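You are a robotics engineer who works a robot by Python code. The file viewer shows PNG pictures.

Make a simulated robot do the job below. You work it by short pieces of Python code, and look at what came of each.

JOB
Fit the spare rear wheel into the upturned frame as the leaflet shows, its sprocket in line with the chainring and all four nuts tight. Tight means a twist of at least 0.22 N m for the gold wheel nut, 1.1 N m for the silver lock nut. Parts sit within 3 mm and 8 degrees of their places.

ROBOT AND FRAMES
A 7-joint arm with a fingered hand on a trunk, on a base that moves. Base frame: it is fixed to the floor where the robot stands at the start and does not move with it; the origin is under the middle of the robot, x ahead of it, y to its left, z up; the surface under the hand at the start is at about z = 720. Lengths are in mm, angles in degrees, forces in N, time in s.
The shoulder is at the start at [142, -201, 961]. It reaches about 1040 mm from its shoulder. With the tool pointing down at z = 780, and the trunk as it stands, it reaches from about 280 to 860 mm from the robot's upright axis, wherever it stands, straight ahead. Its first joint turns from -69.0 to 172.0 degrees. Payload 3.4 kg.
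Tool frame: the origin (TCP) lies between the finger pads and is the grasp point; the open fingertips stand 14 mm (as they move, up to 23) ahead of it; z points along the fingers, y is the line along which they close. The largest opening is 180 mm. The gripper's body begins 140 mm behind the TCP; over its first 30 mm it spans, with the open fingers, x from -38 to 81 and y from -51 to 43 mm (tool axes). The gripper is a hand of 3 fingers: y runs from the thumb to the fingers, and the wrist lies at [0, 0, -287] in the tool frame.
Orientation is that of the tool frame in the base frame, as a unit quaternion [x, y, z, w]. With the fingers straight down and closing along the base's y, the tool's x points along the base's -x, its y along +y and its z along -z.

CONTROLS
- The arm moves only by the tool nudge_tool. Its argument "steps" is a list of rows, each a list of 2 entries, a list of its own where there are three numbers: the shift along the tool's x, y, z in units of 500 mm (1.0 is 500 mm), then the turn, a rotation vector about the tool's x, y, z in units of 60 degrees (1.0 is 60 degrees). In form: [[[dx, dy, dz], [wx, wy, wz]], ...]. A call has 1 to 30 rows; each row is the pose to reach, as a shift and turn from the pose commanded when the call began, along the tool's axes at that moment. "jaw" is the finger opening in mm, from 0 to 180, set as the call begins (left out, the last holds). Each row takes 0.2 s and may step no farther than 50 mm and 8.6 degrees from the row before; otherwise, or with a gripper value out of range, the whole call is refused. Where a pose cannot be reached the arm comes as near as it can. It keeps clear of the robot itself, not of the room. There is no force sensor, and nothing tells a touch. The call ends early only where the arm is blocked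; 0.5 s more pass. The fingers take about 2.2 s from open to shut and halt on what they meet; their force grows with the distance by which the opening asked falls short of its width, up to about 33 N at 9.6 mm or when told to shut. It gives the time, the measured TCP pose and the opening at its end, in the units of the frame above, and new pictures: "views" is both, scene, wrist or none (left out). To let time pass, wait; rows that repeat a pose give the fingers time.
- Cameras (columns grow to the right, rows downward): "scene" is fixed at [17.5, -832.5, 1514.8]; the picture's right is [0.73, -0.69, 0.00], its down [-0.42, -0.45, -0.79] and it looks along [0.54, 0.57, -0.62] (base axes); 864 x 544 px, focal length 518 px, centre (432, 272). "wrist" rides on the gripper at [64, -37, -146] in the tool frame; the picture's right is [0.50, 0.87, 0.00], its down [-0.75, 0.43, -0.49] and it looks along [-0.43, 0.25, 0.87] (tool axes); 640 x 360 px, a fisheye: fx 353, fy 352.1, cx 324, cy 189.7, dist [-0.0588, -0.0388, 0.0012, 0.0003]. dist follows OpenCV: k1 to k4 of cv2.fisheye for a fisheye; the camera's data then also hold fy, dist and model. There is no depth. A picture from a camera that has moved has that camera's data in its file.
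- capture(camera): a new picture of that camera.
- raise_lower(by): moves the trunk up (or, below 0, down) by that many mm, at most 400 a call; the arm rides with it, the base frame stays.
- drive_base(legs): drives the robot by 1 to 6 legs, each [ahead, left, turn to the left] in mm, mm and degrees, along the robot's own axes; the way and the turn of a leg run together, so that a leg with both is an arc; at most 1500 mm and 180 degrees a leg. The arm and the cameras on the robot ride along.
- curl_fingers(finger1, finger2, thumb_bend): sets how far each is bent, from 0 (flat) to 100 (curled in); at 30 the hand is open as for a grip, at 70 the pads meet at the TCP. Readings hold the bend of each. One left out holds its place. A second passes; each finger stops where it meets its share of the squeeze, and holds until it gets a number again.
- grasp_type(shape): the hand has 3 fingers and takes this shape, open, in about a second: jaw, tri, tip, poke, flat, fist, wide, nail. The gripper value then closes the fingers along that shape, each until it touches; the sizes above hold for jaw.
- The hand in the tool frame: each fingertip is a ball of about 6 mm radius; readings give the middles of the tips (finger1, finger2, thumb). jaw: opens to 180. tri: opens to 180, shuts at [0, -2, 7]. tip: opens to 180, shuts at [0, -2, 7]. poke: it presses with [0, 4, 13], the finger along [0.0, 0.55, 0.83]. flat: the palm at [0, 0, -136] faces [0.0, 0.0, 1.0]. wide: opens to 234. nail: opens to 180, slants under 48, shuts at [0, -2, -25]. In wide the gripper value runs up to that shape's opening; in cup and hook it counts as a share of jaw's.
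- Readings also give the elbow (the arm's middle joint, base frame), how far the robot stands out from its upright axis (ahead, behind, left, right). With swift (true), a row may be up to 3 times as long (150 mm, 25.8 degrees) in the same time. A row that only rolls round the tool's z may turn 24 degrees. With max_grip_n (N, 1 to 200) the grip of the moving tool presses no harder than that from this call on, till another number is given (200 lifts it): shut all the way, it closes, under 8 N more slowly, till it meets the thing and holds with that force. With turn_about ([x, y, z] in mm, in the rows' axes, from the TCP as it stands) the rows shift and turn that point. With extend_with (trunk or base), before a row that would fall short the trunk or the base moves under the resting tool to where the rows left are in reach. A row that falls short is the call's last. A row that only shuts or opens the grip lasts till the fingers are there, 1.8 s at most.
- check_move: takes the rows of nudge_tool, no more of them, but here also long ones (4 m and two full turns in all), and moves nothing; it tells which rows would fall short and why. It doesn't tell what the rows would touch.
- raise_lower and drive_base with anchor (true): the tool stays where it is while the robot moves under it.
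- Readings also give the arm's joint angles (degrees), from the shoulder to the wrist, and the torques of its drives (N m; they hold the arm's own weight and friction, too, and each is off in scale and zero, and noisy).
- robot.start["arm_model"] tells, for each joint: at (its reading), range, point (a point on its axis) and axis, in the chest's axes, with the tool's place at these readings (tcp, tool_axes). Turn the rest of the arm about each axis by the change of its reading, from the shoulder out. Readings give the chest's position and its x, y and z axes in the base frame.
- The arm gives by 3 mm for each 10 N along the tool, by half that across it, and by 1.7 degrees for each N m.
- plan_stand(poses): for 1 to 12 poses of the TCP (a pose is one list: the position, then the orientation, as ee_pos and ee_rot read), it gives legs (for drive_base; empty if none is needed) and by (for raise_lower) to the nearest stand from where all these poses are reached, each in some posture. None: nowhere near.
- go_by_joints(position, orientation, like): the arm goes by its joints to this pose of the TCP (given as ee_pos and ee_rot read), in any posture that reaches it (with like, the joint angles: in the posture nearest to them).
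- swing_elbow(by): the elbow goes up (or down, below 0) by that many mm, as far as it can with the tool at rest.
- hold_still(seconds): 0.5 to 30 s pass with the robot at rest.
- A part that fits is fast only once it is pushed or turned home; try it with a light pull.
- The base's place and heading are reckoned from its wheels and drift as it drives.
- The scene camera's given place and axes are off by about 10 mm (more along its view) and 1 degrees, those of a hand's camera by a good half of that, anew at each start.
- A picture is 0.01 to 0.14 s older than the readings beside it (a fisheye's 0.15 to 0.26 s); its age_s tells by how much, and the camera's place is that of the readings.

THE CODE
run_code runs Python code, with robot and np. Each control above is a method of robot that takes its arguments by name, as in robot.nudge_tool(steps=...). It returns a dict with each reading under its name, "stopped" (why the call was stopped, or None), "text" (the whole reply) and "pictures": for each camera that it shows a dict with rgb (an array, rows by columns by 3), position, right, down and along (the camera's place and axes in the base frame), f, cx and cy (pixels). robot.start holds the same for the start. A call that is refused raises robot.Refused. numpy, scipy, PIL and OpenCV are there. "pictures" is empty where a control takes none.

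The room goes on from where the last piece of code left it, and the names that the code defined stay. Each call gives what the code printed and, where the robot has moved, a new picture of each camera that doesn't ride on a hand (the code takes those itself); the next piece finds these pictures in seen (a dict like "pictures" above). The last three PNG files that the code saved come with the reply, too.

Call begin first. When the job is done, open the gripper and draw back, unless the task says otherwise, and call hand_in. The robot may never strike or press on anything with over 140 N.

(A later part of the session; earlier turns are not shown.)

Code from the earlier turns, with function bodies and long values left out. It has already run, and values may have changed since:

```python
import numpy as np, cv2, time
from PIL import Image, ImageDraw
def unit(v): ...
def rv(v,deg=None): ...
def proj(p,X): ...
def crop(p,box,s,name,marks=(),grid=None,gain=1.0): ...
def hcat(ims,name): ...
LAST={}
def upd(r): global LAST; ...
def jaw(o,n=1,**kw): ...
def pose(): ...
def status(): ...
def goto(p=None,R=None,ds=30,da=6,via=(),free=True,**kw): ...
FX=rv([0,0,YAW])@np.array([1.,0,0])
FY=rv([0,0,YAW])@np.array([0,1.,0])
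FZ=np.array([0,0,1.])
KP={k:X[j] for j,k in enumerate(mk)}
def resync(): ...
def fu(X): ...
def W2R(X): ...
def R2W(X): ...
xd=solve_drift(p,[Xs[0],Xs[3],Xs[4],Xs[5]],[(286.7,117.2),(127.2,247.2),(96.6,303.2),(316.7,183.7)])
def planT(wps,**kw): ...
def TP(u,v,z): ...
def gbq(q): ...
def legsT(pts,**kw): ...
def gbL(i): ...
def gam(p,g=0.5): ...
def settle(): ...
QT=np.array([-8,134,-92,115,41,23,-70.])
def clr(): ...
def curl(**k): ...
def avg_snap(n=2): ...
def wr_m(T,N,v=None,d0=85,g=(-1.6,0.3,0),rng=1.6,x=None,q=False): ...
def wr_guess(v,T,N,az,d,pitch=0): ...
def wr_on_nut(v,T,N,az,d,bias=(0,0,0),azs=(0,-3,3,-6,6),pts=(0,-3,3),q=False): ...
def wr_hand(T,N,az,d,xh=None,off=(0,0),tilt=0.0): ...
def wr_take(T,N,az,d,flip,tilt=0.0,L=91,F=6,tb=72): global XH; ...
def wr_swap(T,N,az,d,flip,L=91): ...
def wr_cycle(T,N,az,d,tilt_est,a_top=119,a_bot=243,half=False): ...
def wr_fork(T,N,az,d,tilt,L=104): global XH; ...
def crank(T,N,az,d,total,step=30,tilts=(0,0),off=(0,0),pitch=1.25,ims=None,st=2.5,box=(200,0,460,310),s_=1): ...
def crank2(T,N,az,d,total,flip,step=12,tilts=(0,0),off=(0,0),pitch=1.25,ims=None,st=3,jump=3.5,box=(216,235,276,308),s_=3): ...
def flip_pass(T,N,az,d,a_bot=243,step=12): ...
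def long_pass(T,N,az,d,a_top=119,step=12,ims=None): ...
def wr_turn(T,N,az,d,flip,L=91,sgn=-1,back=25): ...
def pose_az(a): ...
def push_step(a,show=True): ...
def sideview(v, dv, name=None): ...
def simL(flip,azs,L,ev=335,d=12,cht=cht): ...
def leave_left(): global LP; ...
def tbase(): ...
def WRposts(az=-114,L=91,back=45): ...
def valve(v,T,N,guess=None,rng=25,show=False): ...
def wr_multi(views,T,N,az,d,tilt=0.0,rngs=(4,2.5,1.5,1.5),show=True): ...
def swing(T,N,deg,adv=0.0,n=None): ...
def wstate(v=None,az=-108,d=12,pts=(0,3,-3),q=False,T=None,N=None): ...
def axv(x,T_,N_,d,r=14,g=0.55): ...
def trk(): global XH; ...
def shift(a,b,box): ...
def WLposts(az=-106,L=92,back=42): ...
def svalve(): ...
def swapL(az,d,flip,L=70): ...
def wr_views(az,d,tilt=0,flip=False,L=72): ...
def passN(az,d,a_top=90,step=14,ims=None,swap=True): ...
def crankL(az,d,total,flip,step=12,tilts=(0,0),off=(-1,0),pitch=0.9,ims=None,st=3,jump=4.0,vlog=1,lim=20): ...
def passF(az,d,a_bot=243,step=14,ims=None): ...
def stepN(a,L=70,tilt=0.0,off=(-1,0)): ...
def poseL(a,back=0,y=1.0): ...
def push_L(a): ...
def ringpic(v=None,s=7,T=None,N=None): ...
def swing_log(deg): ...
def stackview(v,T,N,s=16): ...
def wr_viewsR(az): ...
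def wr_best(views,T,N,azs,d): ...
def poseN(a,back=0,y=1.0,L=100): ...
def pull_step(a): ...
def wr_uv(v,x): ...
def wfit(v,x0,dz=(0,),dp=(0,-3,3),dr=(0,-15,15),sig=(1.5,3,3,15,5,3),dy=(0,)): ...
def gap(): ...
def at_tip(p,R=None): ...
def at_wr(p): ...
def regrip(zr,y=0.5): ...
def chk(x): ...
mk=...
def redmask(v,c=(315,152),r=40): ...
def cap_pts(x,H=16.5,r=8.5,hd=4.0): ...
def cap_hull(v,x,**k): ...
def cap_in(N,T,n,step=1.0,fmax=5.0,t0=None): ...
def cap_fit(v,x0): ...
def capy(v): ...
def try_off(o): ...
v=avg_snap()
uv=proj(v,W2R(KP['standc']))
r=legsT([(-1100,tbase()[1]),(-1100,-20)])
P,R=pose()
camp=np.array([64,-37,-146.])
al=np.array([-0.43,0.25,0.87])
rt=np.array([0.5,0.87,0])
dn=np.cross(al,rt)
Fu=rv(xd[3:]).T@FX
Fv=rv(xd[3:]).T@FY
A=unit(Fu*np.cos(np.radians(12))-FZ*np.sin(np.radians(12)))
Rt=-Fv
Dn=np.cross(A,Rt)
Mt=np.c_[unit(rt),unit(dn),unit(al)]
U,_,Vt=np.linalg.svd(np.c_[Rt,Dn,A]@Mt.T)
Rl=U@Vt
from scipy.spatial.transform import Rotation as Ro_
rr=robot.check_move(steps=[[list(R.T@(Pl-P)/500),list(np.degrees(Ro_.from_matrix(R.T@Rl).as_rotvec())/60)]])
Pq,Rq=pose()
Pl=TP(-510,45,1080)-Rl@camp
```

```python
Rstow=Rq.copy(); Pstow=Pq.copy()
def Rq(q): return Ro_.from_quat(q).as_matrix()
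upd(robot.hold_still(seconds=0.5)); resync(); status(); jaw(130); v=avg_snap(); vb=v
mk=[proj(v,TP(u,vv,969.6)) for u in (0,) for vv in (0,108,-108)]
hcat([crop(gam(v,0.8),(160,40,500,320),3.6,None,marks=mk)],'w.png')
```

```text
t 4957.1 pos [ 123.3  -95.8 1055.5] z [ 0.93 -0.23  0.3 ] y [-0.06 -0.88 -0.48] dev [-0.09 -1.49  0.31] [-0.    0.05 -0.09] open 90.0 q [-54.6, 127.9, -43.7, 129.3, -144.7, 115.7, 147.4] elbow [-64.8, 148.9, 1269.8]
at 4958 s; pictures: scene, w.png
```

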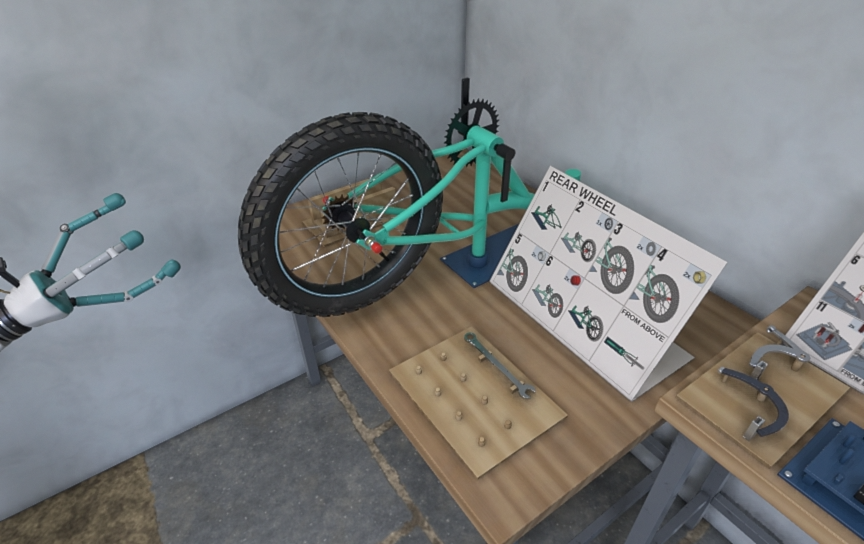

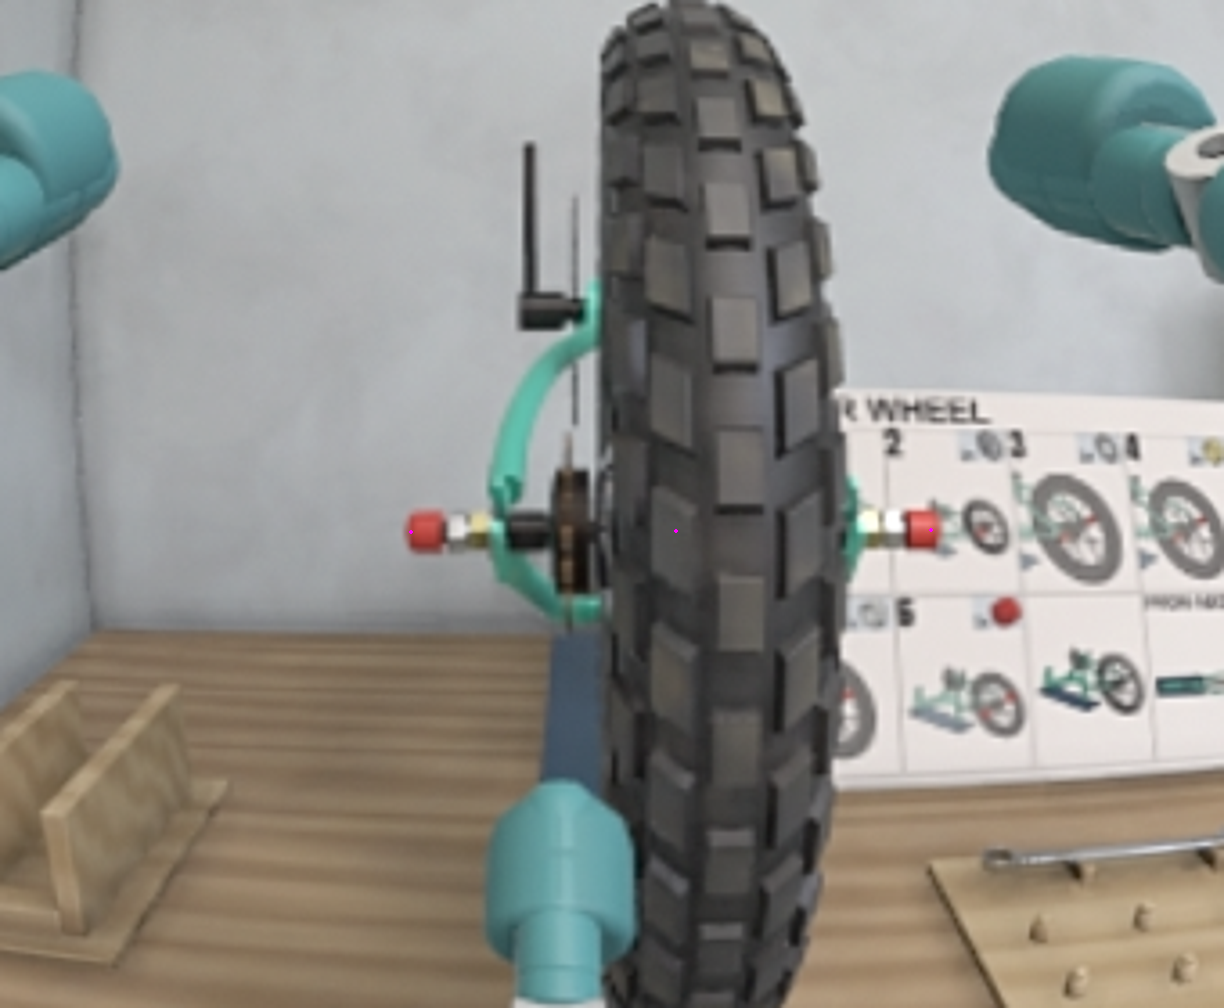

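```python
a=crop(gam(vb,0.8),(262,160,432,215),8,None)
a.save('z.png')
goto(Pstow,Rstow,ds=25,da=7,free=False); status()
upd(robot.hold_still(seconds=3))
sc=robot.capture(camera='scene')['pictures']['scene']['rgb']; s0=robot.start['pictures']['scene']['rgb']
Image.fromarray(np.vstack([s0,sc])).save('w.png'); print(LAST['opening'])
```

```text
t 4962.2 pos [ 72.1 -64.5 830.4] z [ 0.03  0.01 -1.  ] y [-0.96 -0.28 -0.03] dev [ 0.92 -1.13 -0.39] [-0.3  -0.18 -0.03] open 130.7 q [-28.4, 136.7, -75.3, 101.7, -137.4, -35.0, 125.6] elbow [-104.5, 102.7, 1395.6]
130.7
at 4965 s; pictures: scene, z.png, w.png
```

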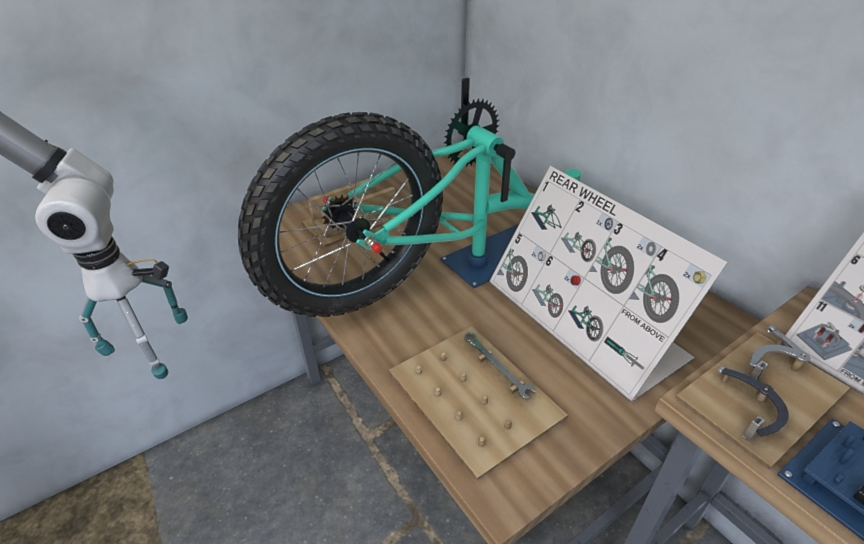

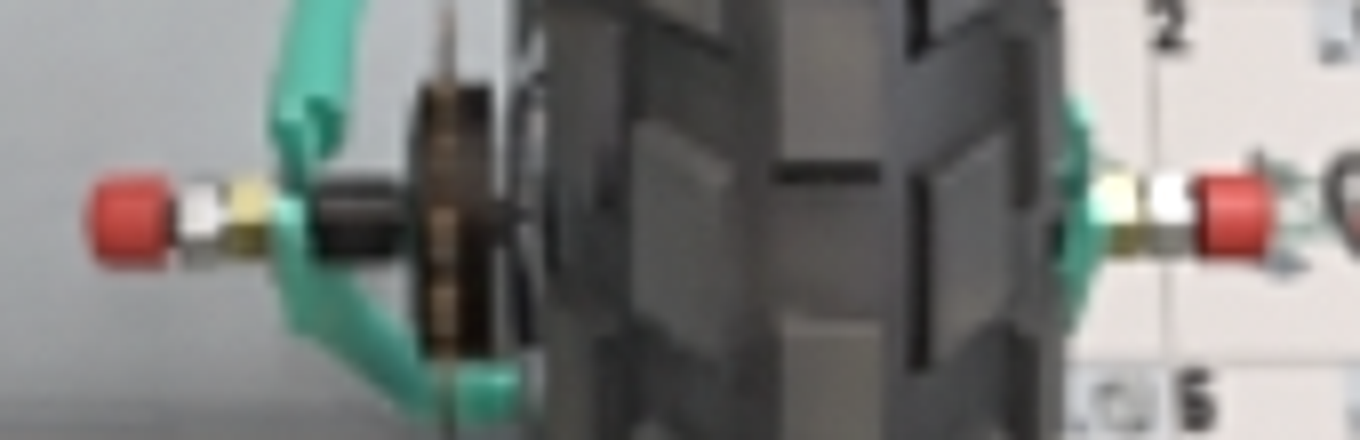

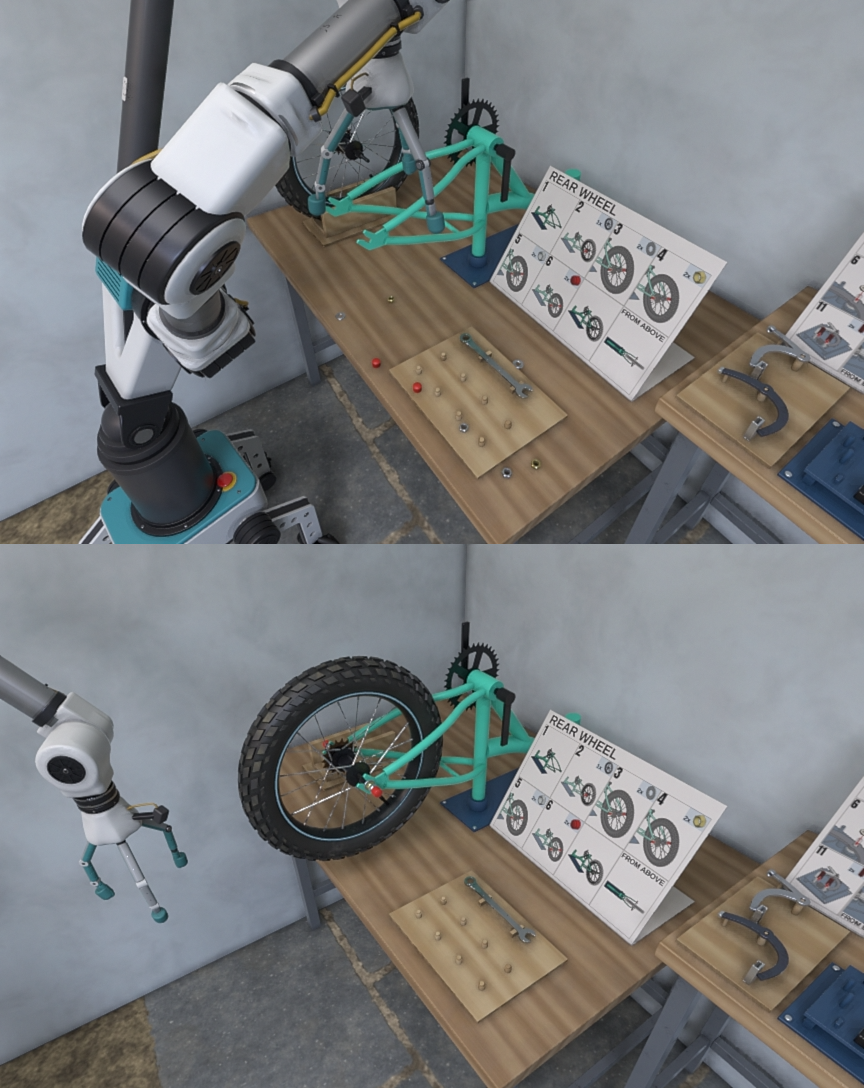

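Request:
hand_in()

```text
Handed in.
```

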